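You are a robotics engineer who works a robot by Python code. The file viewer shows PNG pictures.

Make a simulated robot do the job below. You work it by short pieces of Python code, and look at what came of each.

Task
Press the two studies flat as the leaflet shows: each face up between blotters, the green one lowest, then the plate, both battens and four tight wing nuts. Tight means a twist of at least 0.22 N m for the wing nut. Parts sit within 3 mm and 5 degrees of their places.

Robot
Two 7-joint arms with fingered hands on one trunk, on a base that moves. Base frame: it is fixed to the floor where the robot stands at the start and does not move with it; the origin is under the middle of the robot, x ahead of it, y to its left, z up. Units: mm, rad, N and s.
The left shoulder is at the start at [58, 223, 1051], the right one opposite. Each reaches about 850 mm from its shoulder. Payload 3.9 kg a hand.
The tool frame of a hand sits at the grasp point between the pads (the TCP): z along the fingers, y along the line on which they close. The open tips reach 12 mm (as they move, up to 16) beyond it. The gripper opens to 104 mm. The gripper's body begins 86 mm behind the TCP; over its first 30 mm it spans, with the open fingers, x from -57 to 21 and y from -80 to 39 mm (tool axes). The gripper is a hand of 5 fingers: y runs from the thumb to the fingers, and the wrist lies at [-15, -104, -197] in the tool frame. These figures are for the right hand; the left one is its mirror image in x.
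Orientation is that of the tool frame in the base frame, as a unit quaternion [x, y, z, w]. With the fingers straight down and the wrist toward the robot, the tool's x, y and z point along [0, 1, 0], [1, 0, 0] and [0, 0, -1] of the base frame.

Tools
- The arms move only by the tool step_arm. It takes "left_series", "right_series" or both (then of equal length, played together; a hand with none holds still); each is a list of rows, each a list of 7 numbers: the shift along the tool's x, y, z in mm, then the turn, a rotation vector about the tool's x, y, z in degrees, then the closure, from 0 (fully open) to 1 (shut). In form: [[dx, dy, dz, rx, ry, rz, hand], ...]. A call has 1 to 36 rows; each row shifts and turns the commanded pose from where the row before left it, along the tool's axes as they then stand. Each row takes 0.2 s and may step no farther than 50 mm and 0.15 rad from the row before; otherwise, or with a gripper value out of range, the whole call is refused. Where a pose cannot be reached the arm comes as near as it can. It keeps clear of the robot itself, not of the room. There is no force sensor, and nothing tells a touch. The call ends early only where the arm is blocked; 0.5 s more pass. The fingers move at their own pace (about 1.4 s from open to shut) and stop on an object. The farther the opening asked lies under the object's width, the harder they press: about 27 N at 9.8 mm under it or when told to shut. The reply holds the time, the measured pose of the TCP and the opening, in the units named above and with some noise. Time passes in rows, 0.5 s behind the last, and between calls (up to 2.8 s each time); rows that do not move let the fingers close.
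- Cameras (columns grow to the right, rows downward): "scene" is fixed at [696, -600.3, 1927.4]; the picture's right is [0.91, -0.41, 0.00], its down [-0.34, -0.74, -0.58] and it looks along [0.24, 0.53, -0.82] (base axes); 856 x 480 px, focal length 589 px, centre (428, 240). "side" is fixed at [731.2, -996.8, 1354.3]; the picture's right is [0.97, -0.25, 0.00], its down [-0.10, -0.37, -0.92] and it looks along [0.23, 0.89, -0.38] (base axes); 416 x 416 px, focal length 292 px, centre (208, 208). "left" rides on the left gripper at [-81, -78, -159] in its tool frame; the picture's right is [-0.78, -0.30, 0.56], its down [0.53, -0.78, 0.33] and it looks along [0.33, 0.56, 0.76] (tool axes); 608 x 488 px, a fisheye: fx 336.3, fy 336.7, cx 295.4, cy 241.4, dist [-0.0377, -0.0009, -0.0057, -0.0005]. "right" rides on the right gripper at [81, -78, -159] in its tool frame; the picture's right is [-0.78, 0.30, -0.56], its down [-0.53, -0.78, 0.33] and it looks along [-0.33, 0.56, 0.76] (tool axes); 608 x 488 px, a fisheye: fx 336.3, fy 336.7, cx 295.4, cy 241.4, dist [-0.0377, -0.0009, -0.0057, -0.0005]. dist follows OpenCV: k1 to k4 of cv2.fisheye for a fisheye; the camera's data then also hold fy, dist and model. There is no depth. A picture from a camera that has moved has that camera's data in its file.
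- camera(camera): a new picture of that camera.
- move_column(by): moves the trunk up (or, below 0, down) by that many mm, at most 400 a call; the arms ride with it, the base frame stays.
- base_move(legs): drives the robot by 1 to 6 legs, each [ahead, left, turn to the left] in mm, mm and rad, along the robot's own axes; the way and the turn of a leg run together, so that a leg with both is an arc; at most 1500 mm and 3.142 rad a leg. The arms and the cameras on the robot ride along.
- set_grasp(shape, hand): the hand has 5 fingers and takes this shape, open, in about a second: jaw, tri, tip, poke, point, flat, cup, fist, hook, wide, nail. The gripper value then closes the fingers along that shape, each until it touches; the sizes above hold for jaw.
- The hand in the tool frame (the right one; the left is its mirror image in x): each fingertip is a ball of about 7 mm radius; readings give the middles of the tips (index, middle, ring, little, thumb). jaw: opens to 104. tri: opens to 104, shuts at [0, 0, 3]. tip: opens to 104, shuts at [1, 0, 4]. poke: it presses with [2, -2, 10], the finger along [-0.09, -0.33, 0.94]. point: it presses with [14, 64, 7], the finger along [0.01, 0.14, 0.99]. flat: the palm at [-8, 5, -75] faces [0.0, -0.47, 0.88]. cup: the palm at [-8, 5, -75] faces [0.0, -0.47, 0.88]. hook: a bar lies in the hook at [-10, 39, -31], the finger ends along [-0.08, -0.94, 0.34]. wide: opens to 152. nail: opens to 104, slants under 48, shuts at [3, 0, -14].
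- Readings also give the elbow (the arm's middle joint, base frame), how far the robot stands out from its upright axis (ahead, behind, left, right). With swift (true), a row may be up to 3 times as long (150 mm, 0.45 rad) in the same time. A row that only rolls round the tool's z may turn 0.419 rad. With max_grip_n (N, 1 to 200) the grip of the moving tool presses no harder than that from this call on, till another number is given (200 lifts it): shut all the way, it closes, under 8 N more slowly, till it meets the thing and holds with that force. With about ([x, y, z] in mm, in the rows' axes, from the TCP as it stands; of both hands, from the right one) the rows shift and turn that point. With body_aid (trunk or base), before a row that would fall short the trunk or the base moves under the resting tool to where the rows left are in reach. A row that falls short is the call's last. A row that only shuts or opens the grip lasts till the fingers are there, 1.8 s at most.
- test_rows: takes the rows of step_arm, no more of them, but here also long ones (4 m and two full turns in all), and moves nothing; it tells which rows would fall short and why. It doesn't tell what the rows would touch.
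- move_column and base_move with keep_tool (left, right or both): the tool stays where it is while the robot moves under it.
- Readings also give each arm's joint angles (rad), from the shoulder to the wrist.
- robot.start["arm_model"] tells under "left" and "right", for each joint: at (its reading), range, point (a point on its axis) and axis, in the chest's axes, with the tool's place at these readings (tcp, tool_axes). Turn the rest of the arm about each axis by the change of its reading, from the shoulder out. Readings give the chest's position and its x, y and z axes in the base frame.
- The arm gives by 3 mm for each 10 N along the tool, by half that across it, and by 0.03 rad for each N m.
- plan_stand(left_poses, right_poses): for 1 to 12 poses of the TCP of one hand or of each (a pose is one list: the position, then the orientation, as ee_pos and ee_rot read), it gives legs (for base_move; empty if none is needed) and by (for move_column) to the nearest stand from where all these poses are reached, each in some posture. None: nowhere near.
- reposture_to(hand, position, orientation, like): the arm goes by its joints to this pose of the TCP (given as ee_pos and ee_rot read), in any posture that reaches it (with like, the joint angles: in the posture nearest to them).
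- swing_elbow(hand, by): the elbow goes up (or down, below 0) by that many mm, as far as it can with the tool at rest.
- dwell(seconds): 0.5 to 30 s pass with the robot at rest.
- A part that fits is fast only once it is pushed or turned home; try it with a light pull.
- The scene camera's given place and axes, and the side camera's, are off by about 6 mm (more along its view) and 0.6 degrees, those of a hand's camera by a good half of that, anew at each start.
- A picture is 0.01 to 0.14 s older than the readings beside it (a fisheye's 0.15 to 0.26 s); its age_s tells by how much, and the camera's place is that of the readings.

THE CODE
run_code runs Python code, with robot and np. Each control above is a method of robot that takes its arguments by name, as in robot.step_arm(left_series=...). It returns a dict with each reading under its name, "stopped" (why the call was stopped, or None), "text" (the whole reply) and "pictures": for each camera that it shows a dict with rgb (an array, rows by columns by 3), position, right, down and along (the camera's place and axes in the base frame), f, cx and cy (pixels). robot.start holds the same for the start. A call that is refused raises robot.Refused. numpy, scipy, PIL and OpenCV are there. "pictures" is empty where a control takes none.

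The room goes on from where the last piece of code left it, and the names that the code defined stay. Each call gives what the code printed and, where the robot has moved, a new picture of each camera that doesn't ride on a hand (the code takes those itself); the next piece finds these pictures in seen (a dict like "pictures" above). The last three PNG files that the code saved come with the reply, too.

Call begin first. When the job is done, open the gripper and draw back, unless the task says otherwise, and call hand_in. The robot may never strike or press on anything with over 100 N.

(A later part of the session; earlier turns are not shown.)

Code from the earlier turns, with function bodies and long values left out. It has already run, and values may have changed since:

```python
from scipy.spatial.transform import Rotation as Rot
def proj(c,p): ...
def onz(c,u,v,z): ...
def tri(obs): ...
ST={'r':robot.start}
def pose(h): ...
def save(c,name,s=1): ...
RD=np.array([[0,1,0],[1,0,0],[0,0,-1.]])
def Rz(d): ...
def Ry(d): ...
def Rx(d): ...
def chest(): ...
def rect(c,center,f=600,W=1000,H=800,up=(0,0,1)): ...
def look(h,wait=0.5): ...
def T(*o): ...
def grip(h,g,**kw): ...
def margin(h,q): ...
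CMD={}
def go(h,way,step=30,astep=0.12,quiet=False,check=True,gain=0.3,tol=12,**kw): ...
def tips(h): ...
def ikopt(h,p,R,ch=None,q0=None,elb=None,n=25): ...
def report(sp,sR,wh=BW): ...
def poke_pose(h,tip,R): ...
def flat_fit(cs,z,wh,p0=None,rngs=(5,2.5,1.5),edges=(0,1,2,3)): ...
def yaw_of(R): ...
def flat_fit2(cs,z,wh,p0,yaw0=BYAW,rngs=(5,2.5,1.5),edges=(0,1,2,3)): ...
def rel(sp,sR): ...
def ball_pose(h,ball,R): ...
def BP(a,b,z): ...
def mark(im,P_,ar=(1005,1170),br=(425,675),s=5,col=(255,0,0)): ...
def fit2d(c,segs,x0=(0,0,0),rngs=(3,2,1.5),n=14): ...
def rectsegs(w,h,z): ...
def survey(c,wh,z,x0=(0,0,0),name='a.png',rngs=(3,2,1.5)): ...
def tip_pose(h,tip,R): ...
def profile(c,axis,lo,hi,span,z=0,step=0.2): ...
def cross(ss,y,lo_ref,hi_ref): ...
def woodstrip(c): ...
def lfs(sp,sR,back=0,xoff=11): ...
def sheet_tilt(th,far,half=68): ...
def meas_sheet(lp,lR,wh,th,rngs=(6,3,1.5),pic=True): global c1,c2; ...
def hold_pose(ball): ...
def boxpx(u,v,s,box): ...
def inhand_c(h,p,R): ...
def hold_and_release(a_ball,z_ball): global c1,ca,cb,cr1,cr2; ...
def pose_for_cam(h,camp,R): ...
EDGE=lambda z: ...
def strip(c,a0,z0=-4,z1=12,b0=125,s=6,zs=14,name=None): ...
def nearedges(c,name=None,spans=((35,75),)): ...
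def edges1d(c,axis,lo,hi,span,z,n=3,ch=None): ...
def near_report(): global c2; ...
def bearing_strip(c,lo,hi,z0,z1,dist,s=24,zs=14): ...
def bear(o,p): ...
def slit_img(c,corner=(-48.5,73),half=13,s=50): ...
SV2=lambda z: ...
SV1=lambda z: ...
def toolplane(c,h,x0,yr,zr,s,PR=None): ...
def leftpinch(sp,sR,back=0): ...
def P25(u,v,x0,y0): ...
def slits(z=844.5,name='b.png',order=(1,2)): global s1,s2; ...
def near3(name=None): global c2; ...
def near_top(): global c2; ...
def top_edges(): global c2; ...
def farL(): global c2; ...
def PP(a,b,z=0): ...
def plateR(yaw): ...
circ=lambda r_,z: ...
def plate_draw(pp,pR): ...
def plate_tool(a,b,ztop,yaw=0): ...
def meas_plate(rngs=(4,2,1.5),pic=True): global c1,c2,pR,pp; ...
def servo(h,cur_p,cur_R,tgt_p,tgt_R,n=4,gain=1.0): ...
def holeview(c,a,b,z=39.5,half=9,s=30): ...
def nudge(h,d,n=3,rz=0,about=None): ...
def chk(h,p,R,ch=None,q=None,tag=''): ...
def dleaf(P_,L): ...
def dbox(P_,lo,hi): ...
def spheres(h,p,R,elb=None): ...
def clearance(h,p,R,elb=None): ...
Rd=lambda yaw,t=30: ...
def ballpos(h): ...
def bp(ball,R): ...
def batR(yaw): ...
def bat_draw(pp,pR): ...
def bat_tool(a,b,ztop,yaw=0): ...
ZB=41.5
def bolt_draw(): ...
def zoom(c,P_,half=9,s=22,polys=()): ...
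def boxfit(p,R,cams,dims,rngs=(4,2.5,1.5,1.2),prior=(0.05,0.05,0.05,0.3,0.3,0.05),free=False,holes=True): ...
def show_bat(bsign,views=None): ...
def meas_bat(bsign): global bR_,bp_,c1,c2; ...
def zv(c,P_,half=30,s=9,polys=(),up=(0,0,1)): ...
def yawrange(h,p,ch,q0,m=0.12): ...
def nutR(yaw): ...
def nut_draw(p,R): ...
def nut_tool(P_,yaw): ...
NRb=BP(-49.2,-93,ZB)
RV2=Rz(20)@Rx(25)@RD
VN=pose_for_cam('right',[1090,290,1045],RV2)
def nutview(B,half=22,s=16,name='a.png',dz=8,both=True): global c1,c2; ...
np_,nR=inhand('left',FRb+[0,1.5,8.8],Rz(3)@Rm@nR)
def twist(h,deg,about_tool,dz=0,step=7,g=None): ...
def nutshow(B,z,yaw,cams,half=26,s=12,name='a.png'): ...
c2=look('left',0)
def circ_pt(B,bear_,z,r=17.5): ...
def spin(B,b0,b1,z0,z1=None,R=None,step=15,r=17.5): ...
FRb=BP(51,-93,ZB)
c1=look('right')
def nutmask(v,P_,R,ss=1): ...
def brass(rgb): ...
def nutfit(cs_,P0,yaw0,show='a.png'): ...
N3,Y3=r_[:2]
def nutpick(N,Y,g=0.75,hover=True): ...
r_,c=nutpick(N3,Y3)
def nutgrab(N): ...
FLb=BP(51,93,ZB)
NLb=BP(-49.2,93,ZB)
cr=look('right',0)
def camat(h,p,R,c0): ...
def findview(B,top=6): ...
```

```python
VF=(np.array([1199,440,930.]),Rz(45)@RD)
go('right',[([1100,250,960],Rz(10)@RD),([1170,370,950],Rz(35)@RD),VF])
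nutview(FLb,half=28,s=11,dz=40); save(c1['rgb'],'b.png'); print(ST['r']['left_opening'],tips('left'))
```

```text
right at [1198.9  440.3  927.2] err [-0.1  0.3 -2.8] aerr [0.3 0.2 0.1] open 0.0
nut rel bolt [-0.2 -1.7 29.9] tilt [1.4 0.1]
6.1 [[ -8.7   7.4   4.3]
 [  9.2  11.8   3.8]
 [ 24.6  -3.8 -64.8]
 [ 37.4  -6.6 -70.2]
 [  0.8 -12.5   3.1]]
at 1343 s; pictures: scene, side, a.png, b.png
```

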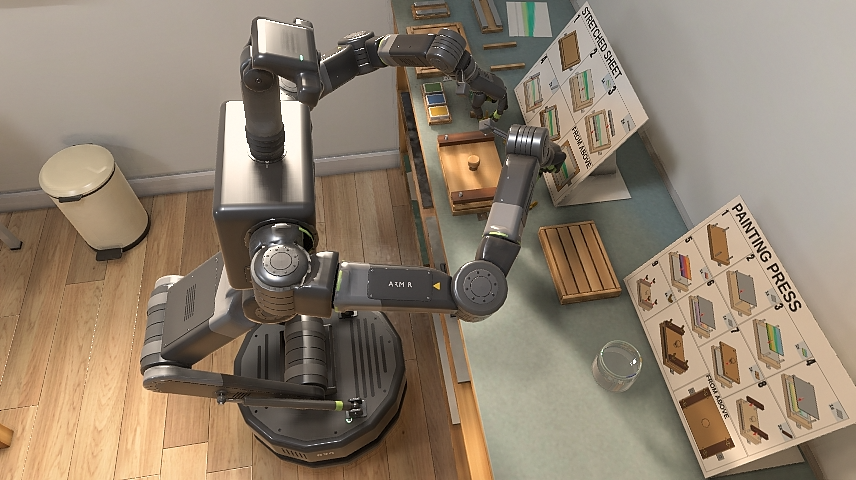

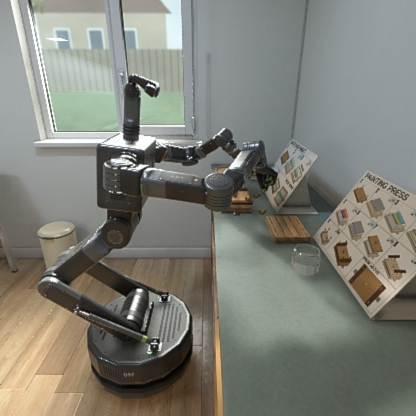

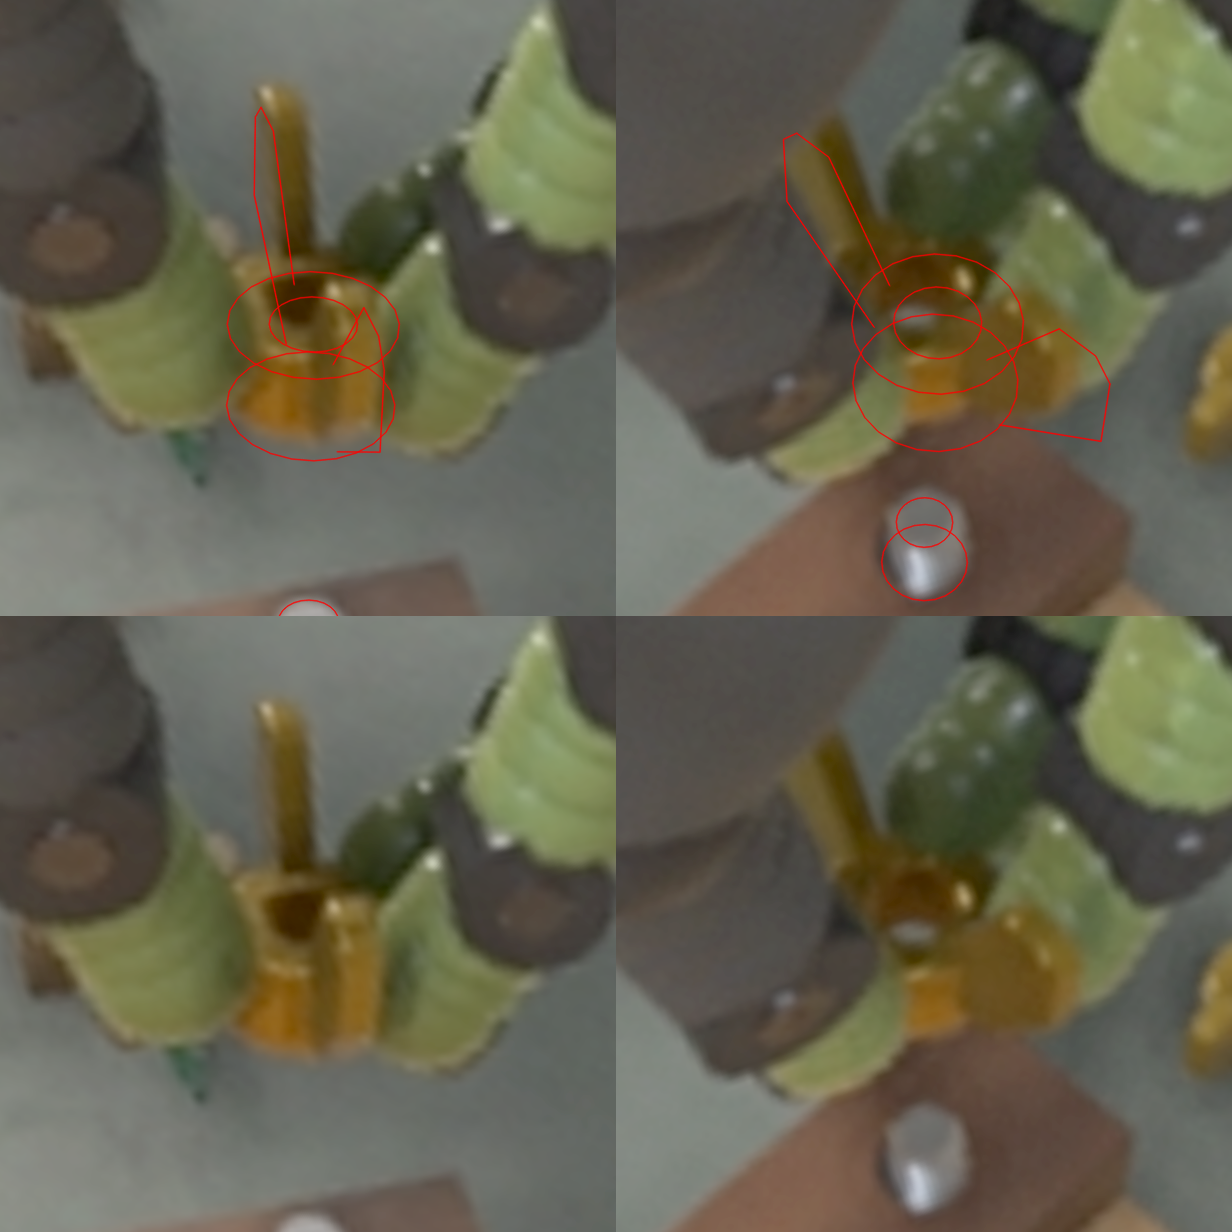

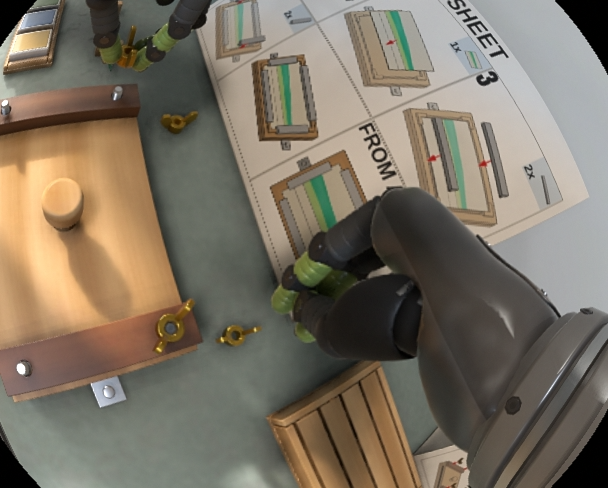

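```python
def vcam(c,P_,half,s):
    d=np.linalg.norm(np.array(c['position'])-P_); return rect(c,P_,f=s*d,W=int(2*half*s),H=int(2*half*s))
v1=vcam(c1,FLb+[0,0,40],28,11); v2=vcam(c2,FLb+[0,0,40],28,11)
pm,Rm=c2['tcp']
for n,a_,b_ in (('hole',(293,300),(299,298)),('far',(280,97),(205,130)),('near',(350,293),(404,308))):
    p,e=T((v1,*a_),(v2,*b_)); print(n,p-FLb,Rm.T@(p-pm),e)
print(T((c1,119,92),(c2,*proj(v2 if 0 else c2,onz(v2,310,520,881))))[0]-FLb)
save(np.hstack([zv(c,FLb,half=14,s=20,polys=[[FLb+[r_*np.cos(t),r_*np.sin(t),z] for t in np.linspace(0,2*np.pi,25)] for r_,z in ((3,0),(4.7,-9))]) for c in (c1,c2)]),'b.png')
```

```text
hole [-7.   9.8 50.6] [10.3 -6.7 -7.1] [3.1, 3.1]
far [-6.5 16.8 59.2] [ 17.3  -6.2 -15.8] [2.4, 2.4]
near [-5.4  2.7 55.5] [  3.2  -5.1 -12. ] [2.7, 2.7]
[-38.8 -72.4 140.2]
at 1343 s; pictures: b.png
```

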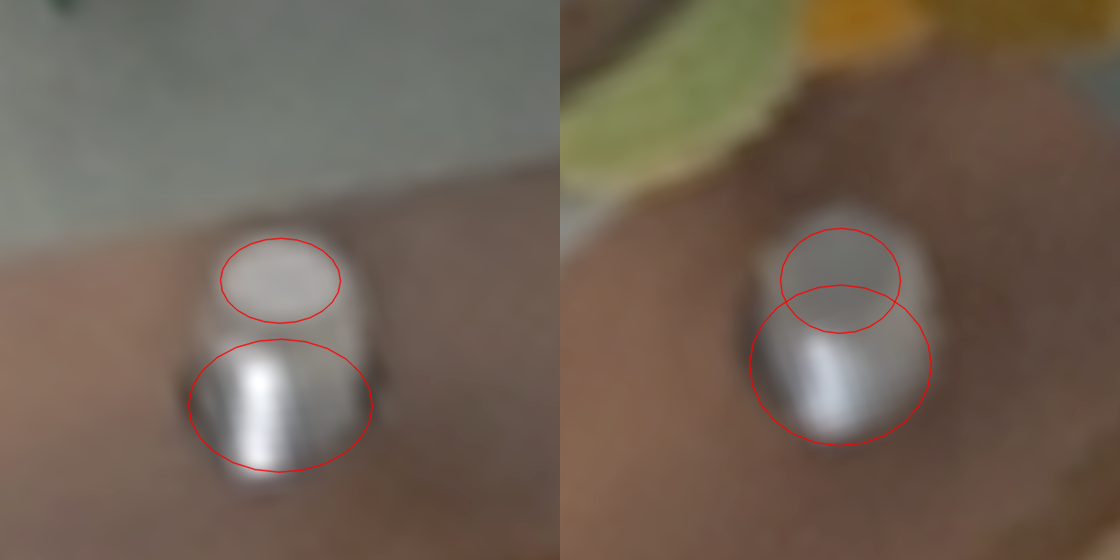

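```python
PP={}
for n,a_,b_ in (('hole',(293,300),(299,298)),('far',(280,97),(205,130)),('near',(350,293),(404,308))):
    p,e=tri([(v1,*a_),(v2,*b_)]); PP[n]=Rm.T@(p-pm); print(n,p-FLb,PP[n],e)
def handfit(obs,x0=None):
    # obs: (vcam, local point, uv)
    from scipy.optimize import least_squares
    def mk(x): return np_+x[:3], Rot.from_rotvec(np.radians(x[3:6])).as_matrix()@nR
    def res(x):
        p,R=mk(x); o=[]
        for v,L,uv in obs:
            o+=list((proj(v,pm+Rm@(p+R@np.array(L,float))+(x[6:9] if v is v1 else 0))-uv)/11)
        return o+list(x[6:9]*0.7)+list(x[3:6]*0.03)
    r=least_squares(res,np.zeros(9)); print(np.round(r.x,1),np.round(r.fun,1)); return mk(r.x)
print(nR)
obs=[(v1,(0,0,9.6),(293,300)),(v2,(0,0,9.6),(299,298)),(v1,(16,0,21.5),(280,97)),(v2,(16,0,21.5),(205,130)),(v1,(-16,0,21.5),(350,293)),(v2,(-16,0,21.5),(404,308))]
p_,R_=handfit(obs); print(p_,R_)
save(np.hstack([zv(c,FLb+[0,0,40],half=28,s=11,polys=nut_draw(pm+Rm@p_,Rm@R_)) for c in (c1,c2)]),'a.png')
```

```text
hole [-0.9  0.6 41.1] [ 1.1 -0.6  2.4] [0.5, 0.5]
far [ 0.4 13.2 54. ] [ 13.7   0.7 -10.6] [0.4, 0.4]
near [  1.1 -10.6  49.7] [-10.    1.5  -6.2] [0.1, 0.1]
[[ 1.  -0.1 -0. ]
 [-0.1 -1.   0. ]
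 [-0.  -0.  -1. ]]
[ 3.1 -0.6  1.5  5.8 -5.7  8.1 -0.6  0.5  0.6] [ 0.6  0.3 -0.4  0.5  0.5  0.8 -1.4 -1.4 -0.6 -0.7  1.2  0.7 -0.5  0.3  0.4  0.2 -0.2  0.2]
[ 2.  -0.5 15.1] [[ 1.   0.1  0.1]
 [ 0.1 -1.   0.1]
 [ 0.1 -0.1 -1. ]]
at 1343 s; pictures: a.png
```

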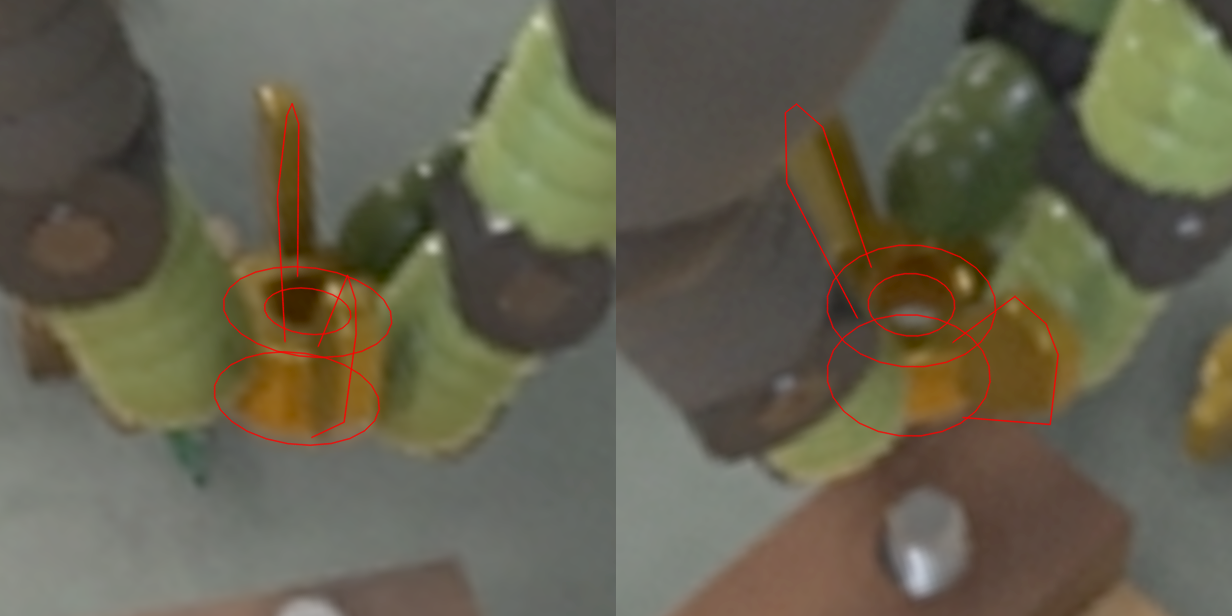

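```python
cA=(c1,c2)
go('right',[(VF[0]+[0,-25,0],VF[1])])
go('left',[(BP(51,93,ZB+40),Rz(75)@RD)])
nutview(FLb,half=28,s=11,dz=35); cB=(c1,c2); print(ST['r']['left_opening'])
```

```text
right at [1199.3  415.2  930.1] err [0.3 0.2 0.1] aerr [-0.3  0.3 -0.1] open 0.0
left at [1139.6  644.1  921.5] err [1.1 1.6 0.5] aerr [-0.1 -0.1 -0.2] open 6.5
nut rel bolt [ 2.3  1.2 26.7] tilt [0.4 1.7]
6.5
at 1347 s; pictures: scene, side, a.png
```

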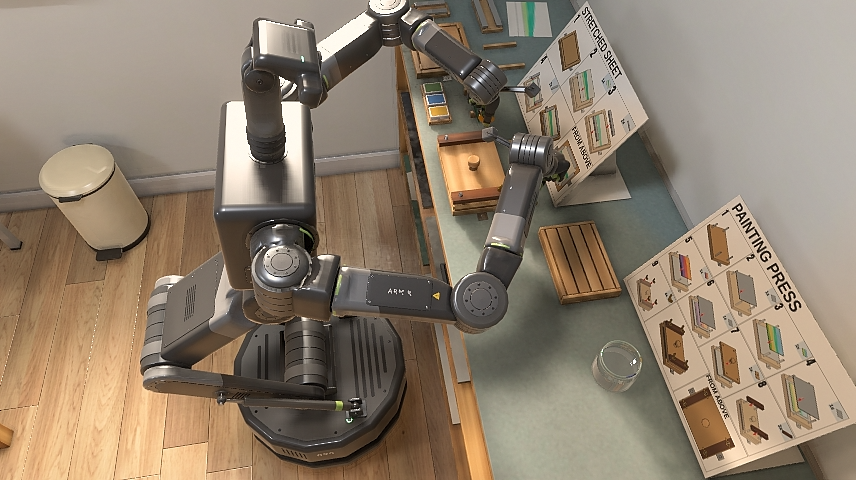

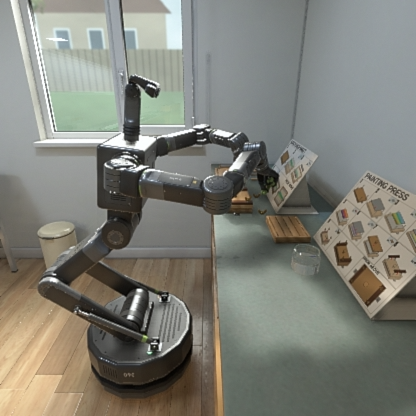

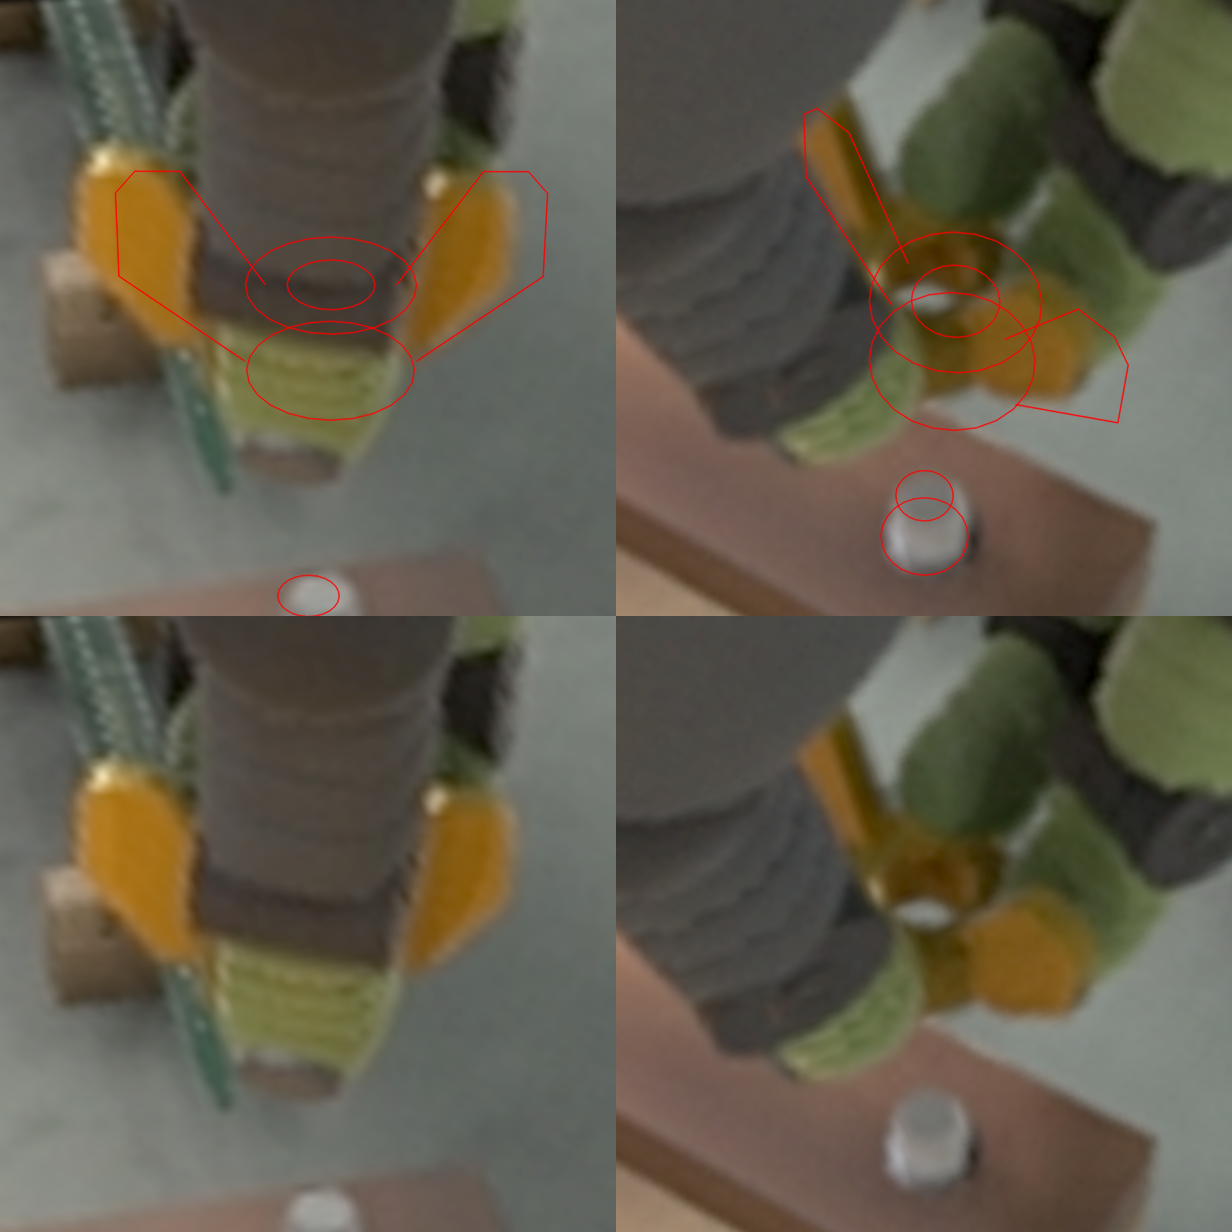

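```python
np_=np.array([1.8,-0.3,13.0]); nR=(Ry(-1.5)@RD).T@nutR(0)
def ovl(cs2,B,dz):
    out=[]
    for c1_,c2_ in cs2:
        pm,Rm=c2_['tcp']; out.append(np.hstack([zv(c,B+[0,0,dz],half=28,s=9,polys=nut_draw(pm+Rm@np_,Rm@nR)) for c in (c1_,c2_)]))
    return np.vstack(out)
save(ovl([cA,cB],FLb,38),'b.png')
go('left',[nut_tool(FLb+[0,0,20],0)])
go('right',[(VF[0]+[0,0,0],VF[1])])
go('left',[nut_tool(FLb+[0,0,4],0)+(None,3)],gain=0)
nutview(FLb,half=22,s=14,dz=8)
```

```text
left at [1138.1  641.   914.5] err [-0.3  0.2  0.5] aerr [-0.1 -0.1 -0. ] open 6.5
right at [1200.5  441.8  929.6] err [ 1.5  1.8 -0.4] aerr [-0.2  0.1  0.1] open 0.0
left at [1138.   640.7  898.7] err [-0.4 -0.   0.7] aerr [-0.2 -0.1  0.1] open 6.9
nut rel bolt [-0.4 -0.1  5. ] tilt [-0.1  0.1]
at 1352 s; pictures: scene, side, b.png, a.png
```

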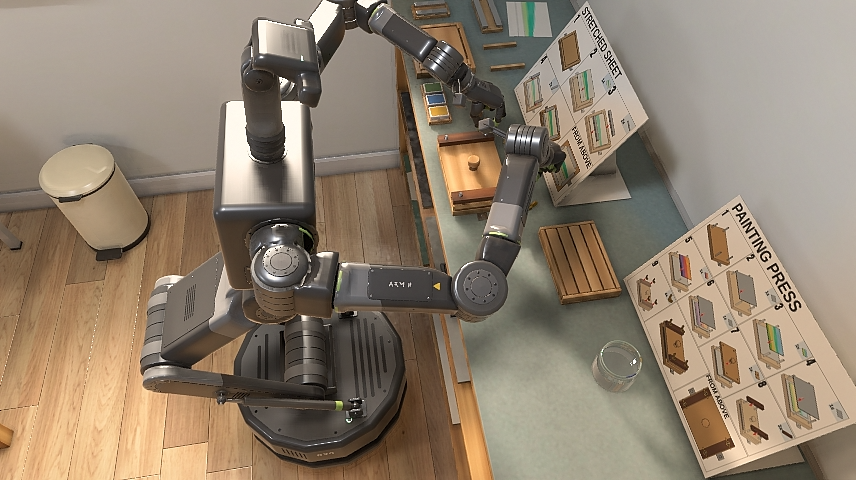

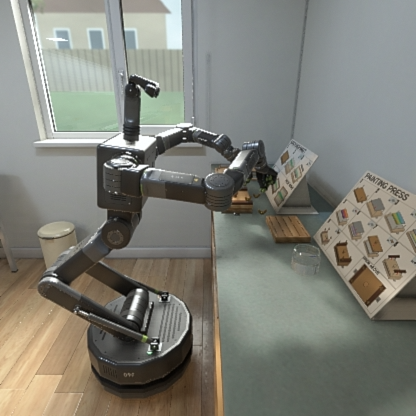

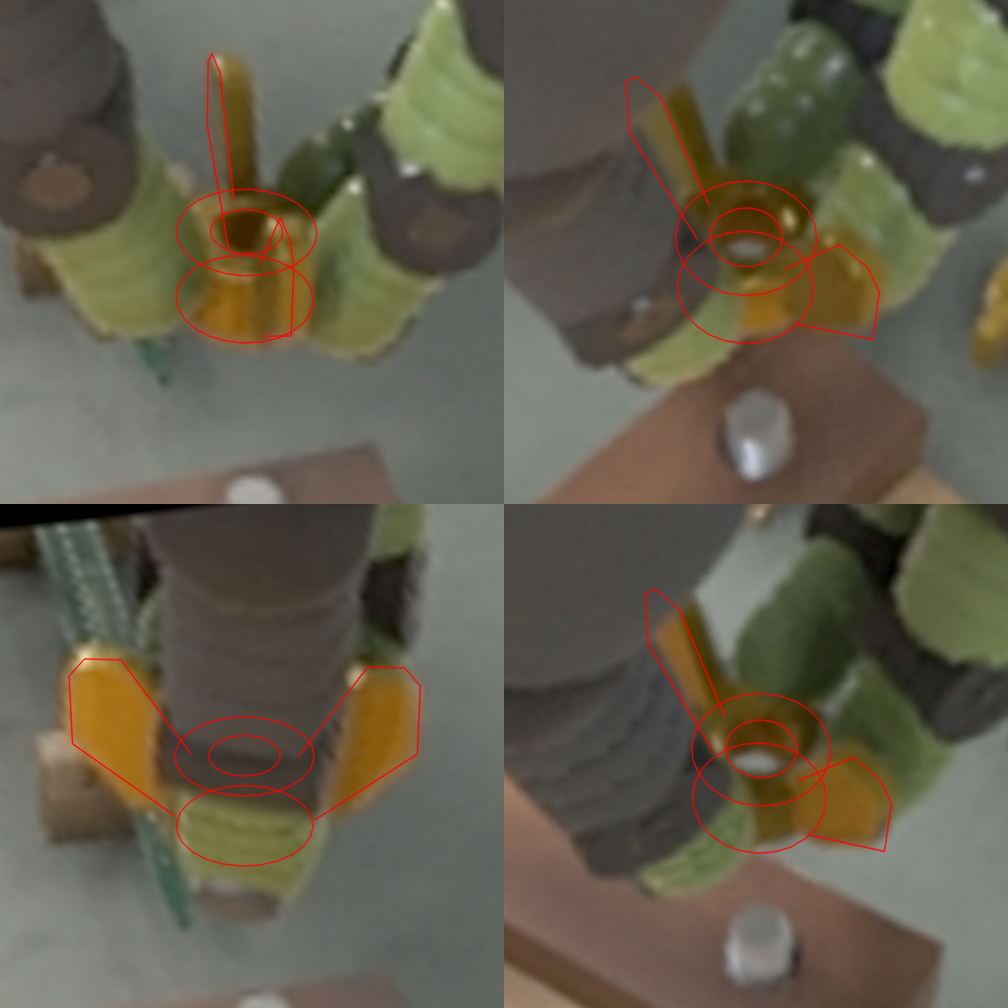

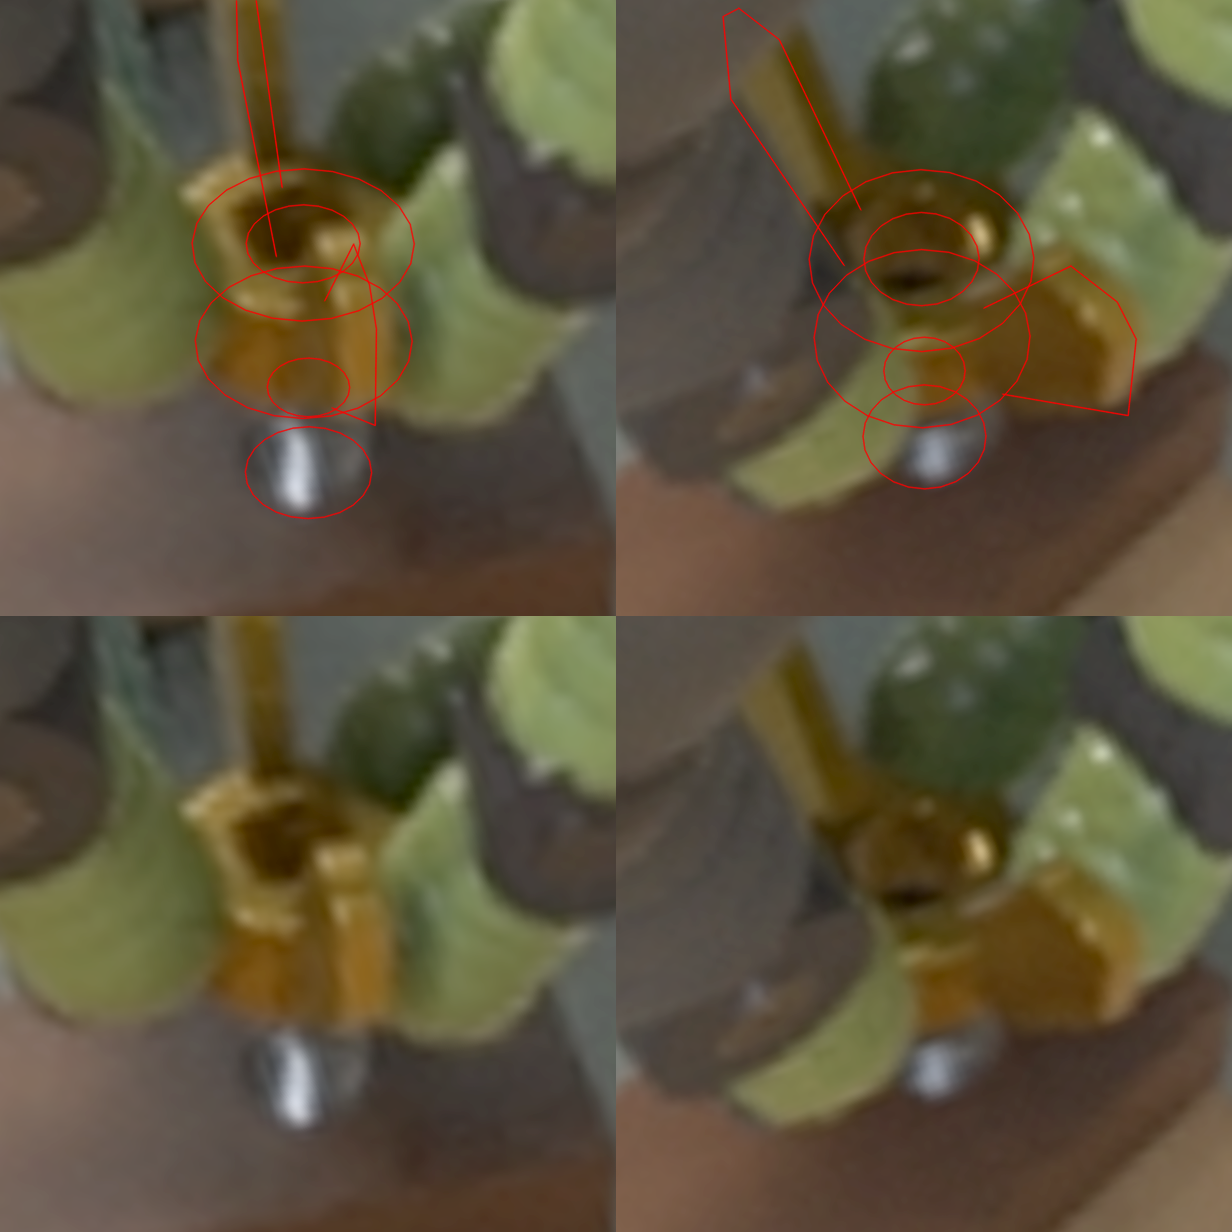

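```python
np_=np.array([2.1,-0.4,12.3])
nudge('left',[0.8,-0.9,-3.5],n=3)
nutview(FLb,half=22,s=14,dz=8,name='b.png')
nudge('left',[0,0,-5],n=5)
nutview(FLb,half=22,s=14,dz=8); print(CMD['left'][0],pose('left')[0],ST['r']['left_opening'])
```

```text
nut rel bolt [ 0.1 -1.2  1.3] tilt [-0.1  0.1]
nut rel bolt [ 0.3 -0.8 -3.2] tilt [ 0. -0.]
[1139.2  639.8  889.5] [1138.9  639.6  890.1] 6.1
at 1355 s; pictures: scene, side, b.png, a.png
```

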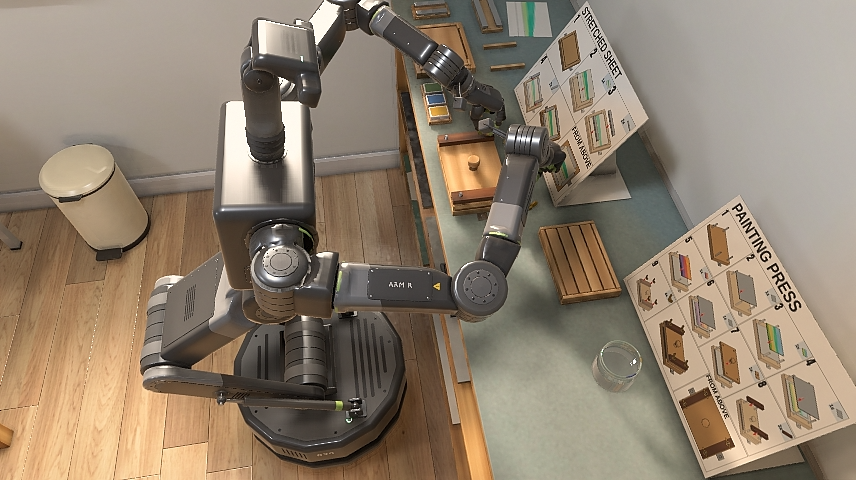

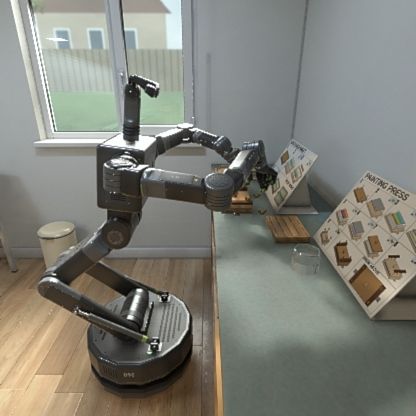

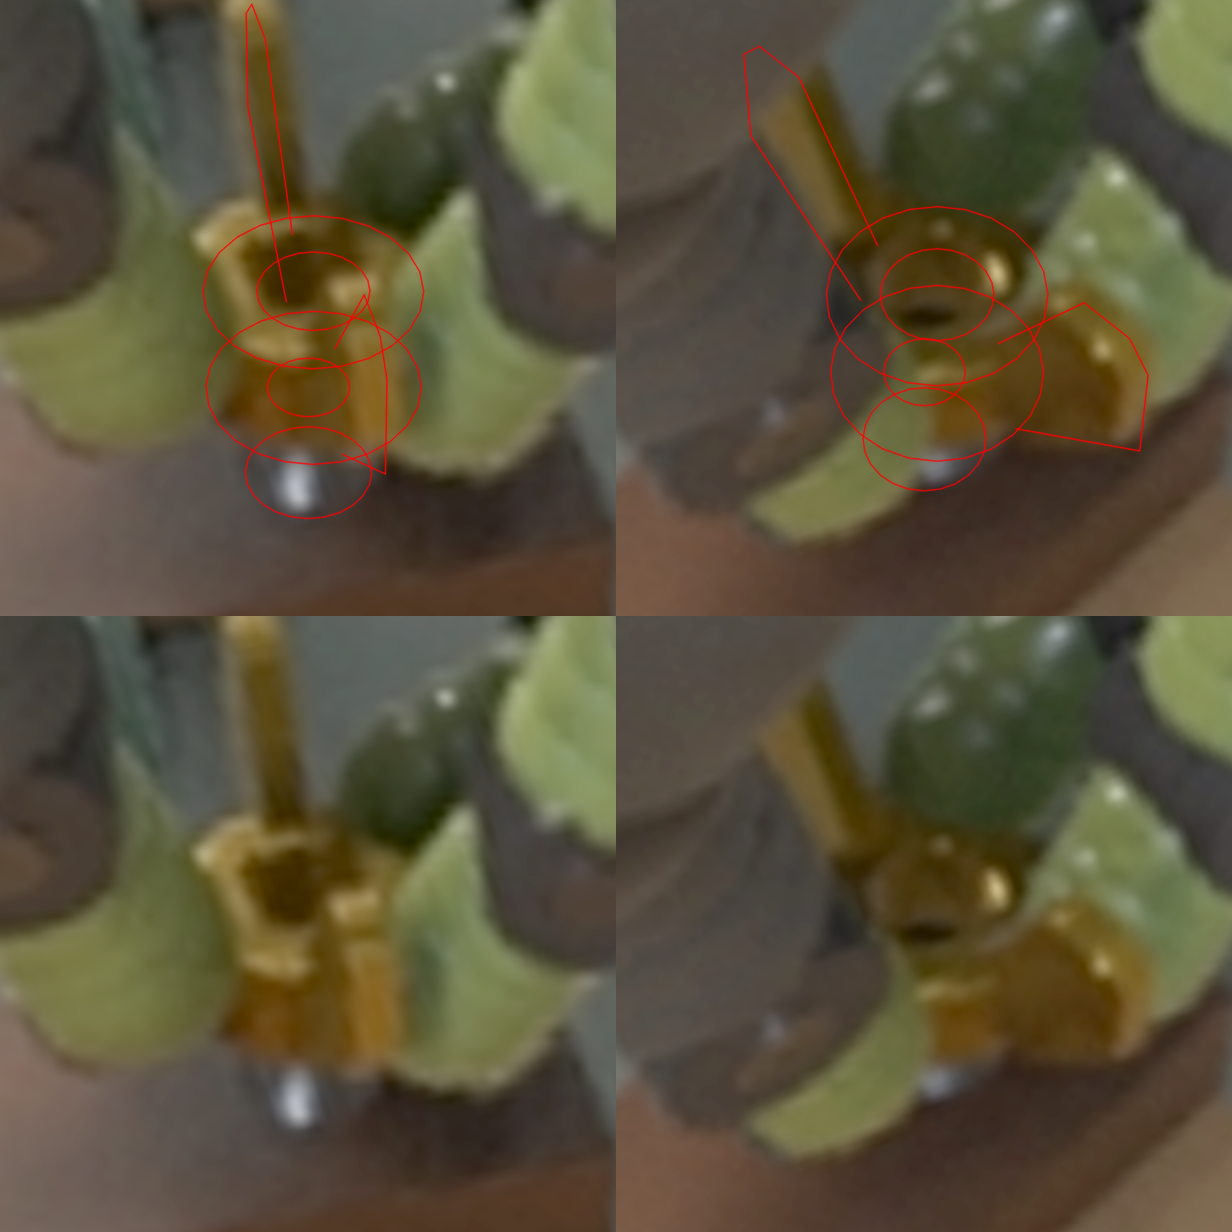

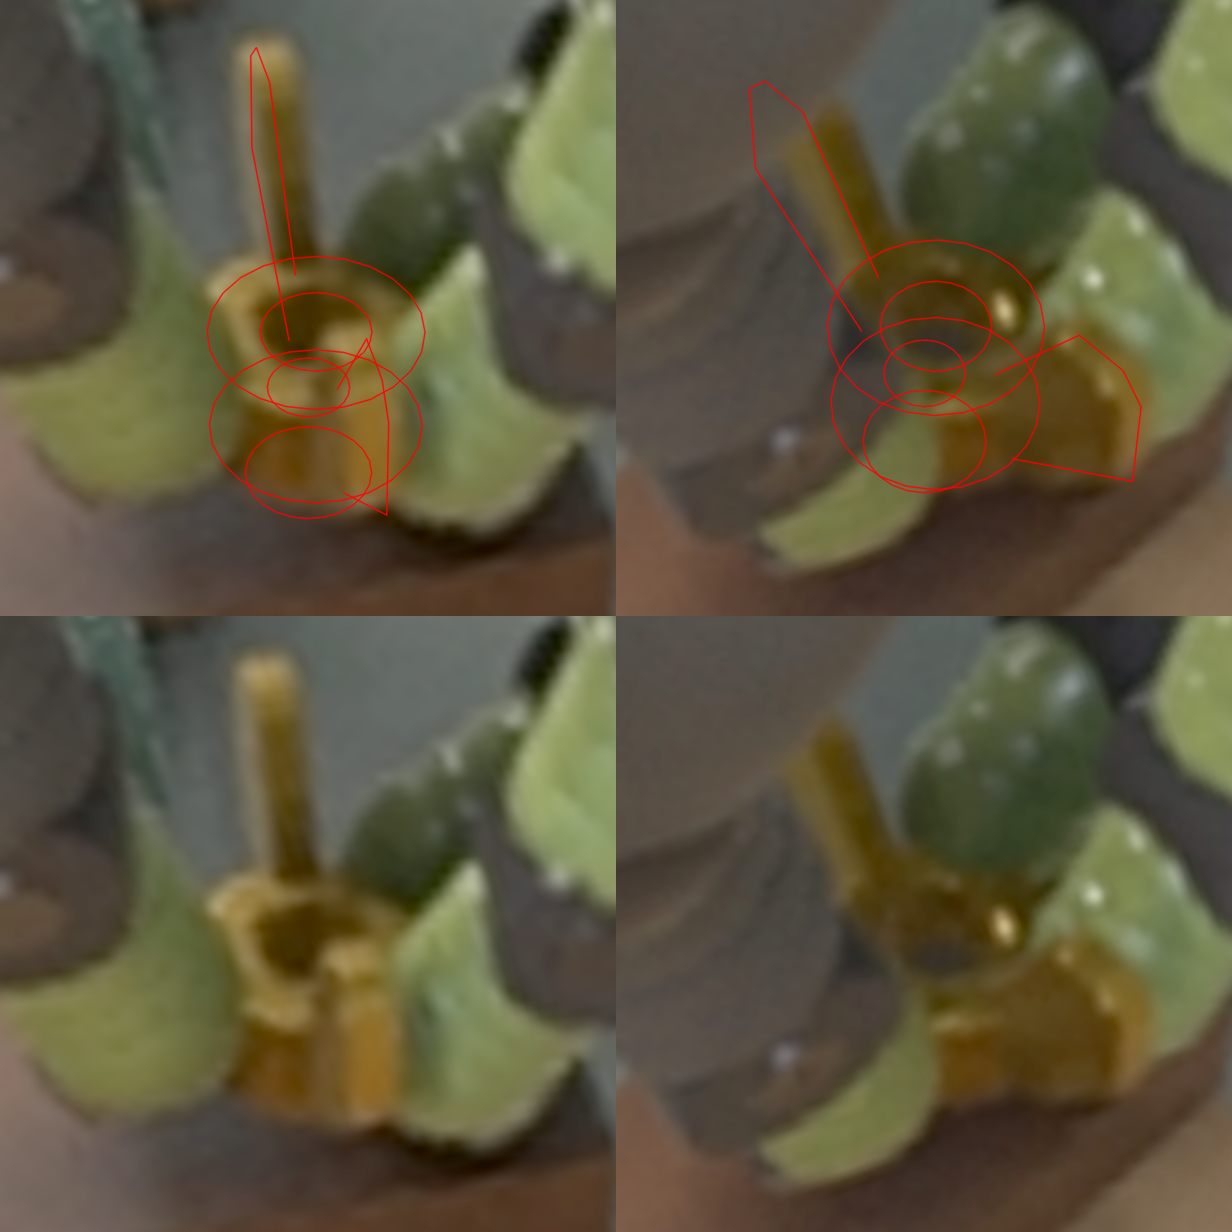

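```python
nudge('left',[0,0.3,-2.2],n=3)
nutview(FLb,half=22,s=14,dz=8,name='b.png',both=False); print(CMD['left'][0],pose('left')[0],ST['r']['left_opening'])
twist('left',-132,[2.1,-0.4,11],dz=-0.6)
nutview(FLb,half=22,s=14,dz=8); print(CMD['left'][0],pose('left')[0],ST['r']['left_opening'],np.round(ST['r']['left_joint angles'],2).tolist())
```

```text
nut rel bolt [ 0.7 -0.9 -3.8] tilt [-0.1 -0.1]
[1139.2  640.1  887.3] [1139.3  639.5  889.5] 5.9
nut rel bolt [ 0.3  1.  -4.7] tilt [0.  0.2]
[1137.5  643.6  886.7] [1137.2  644.9  888.6] 6.9 [1.75, 0.72, -1.62, 1.08, 2.24, -1.8, -1.87]
at 1361 s; pictures: scene, side, b.png, a.png
```

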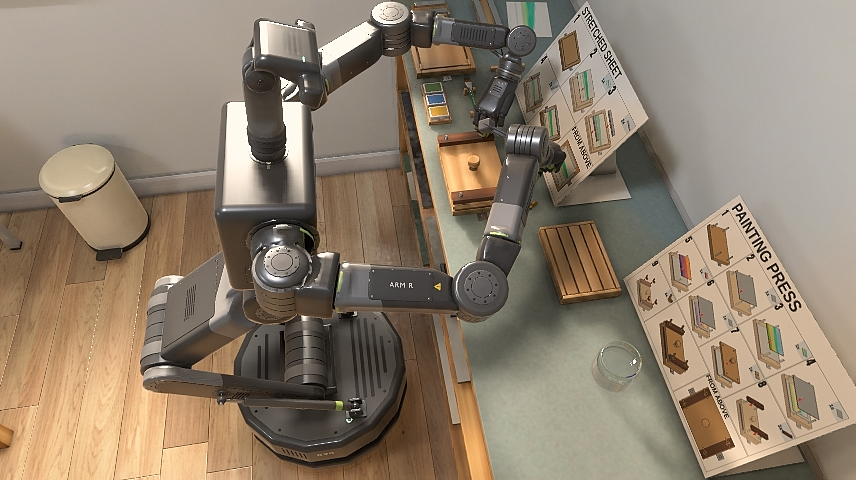

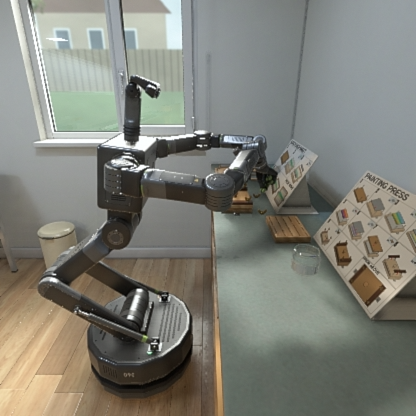

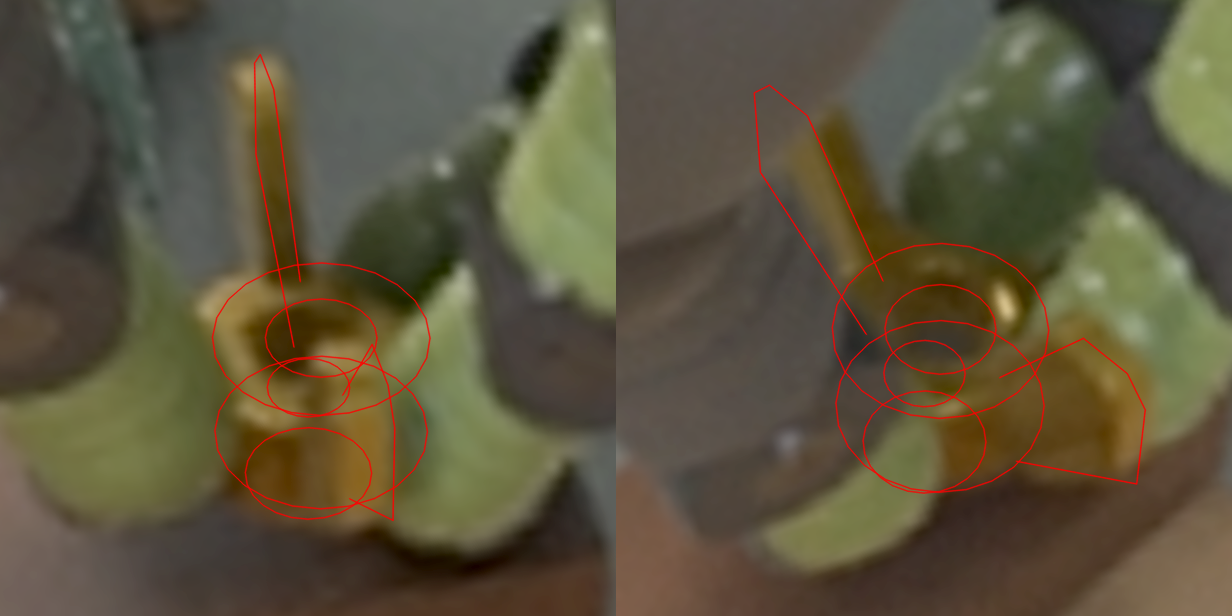

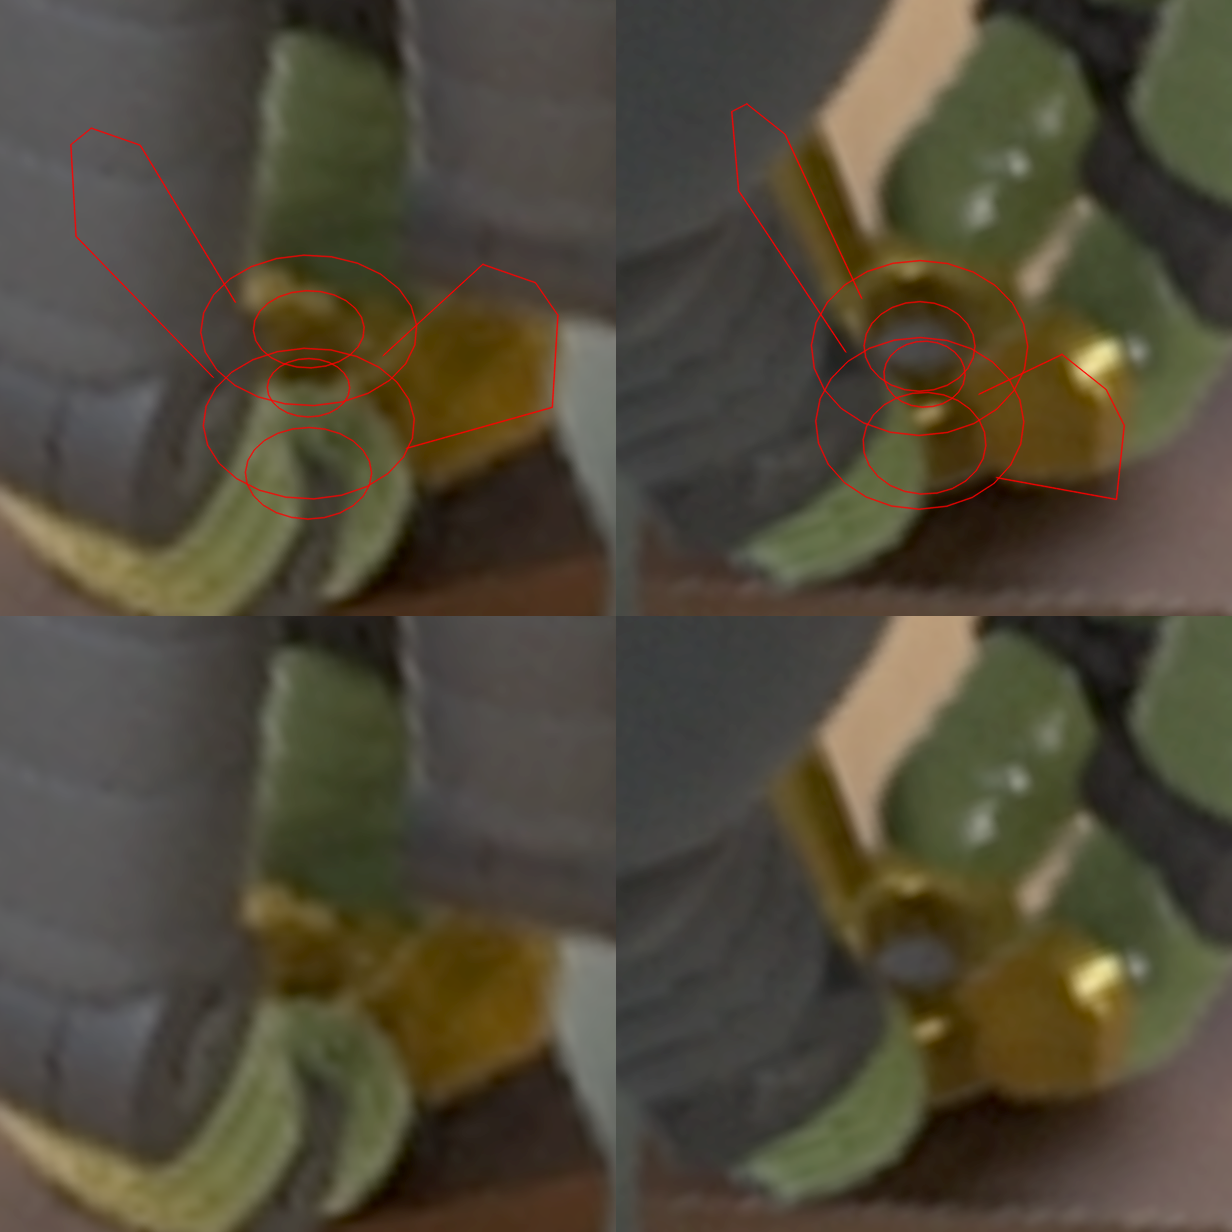

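```python
def letgo(B,yaw_back=0):
    nudge('left',[0,0,1.5],n=1)
    grip('left',0.66); nudge('left',[0,0,38],n=4)
    p,R=CMD['left']; yw=np.degrees(np.arctan2(R[1,1],R[0,1])); twist('left',yaw_back-yw,[0,0,0],step=8)
letgo(FLb,-84)
c1=look('right'); c2=look('left',0); nutshow(FLb,36.6,-128,[c1,c2])
```

```text
at 1367 s; pictures: scene, side, a.png
```

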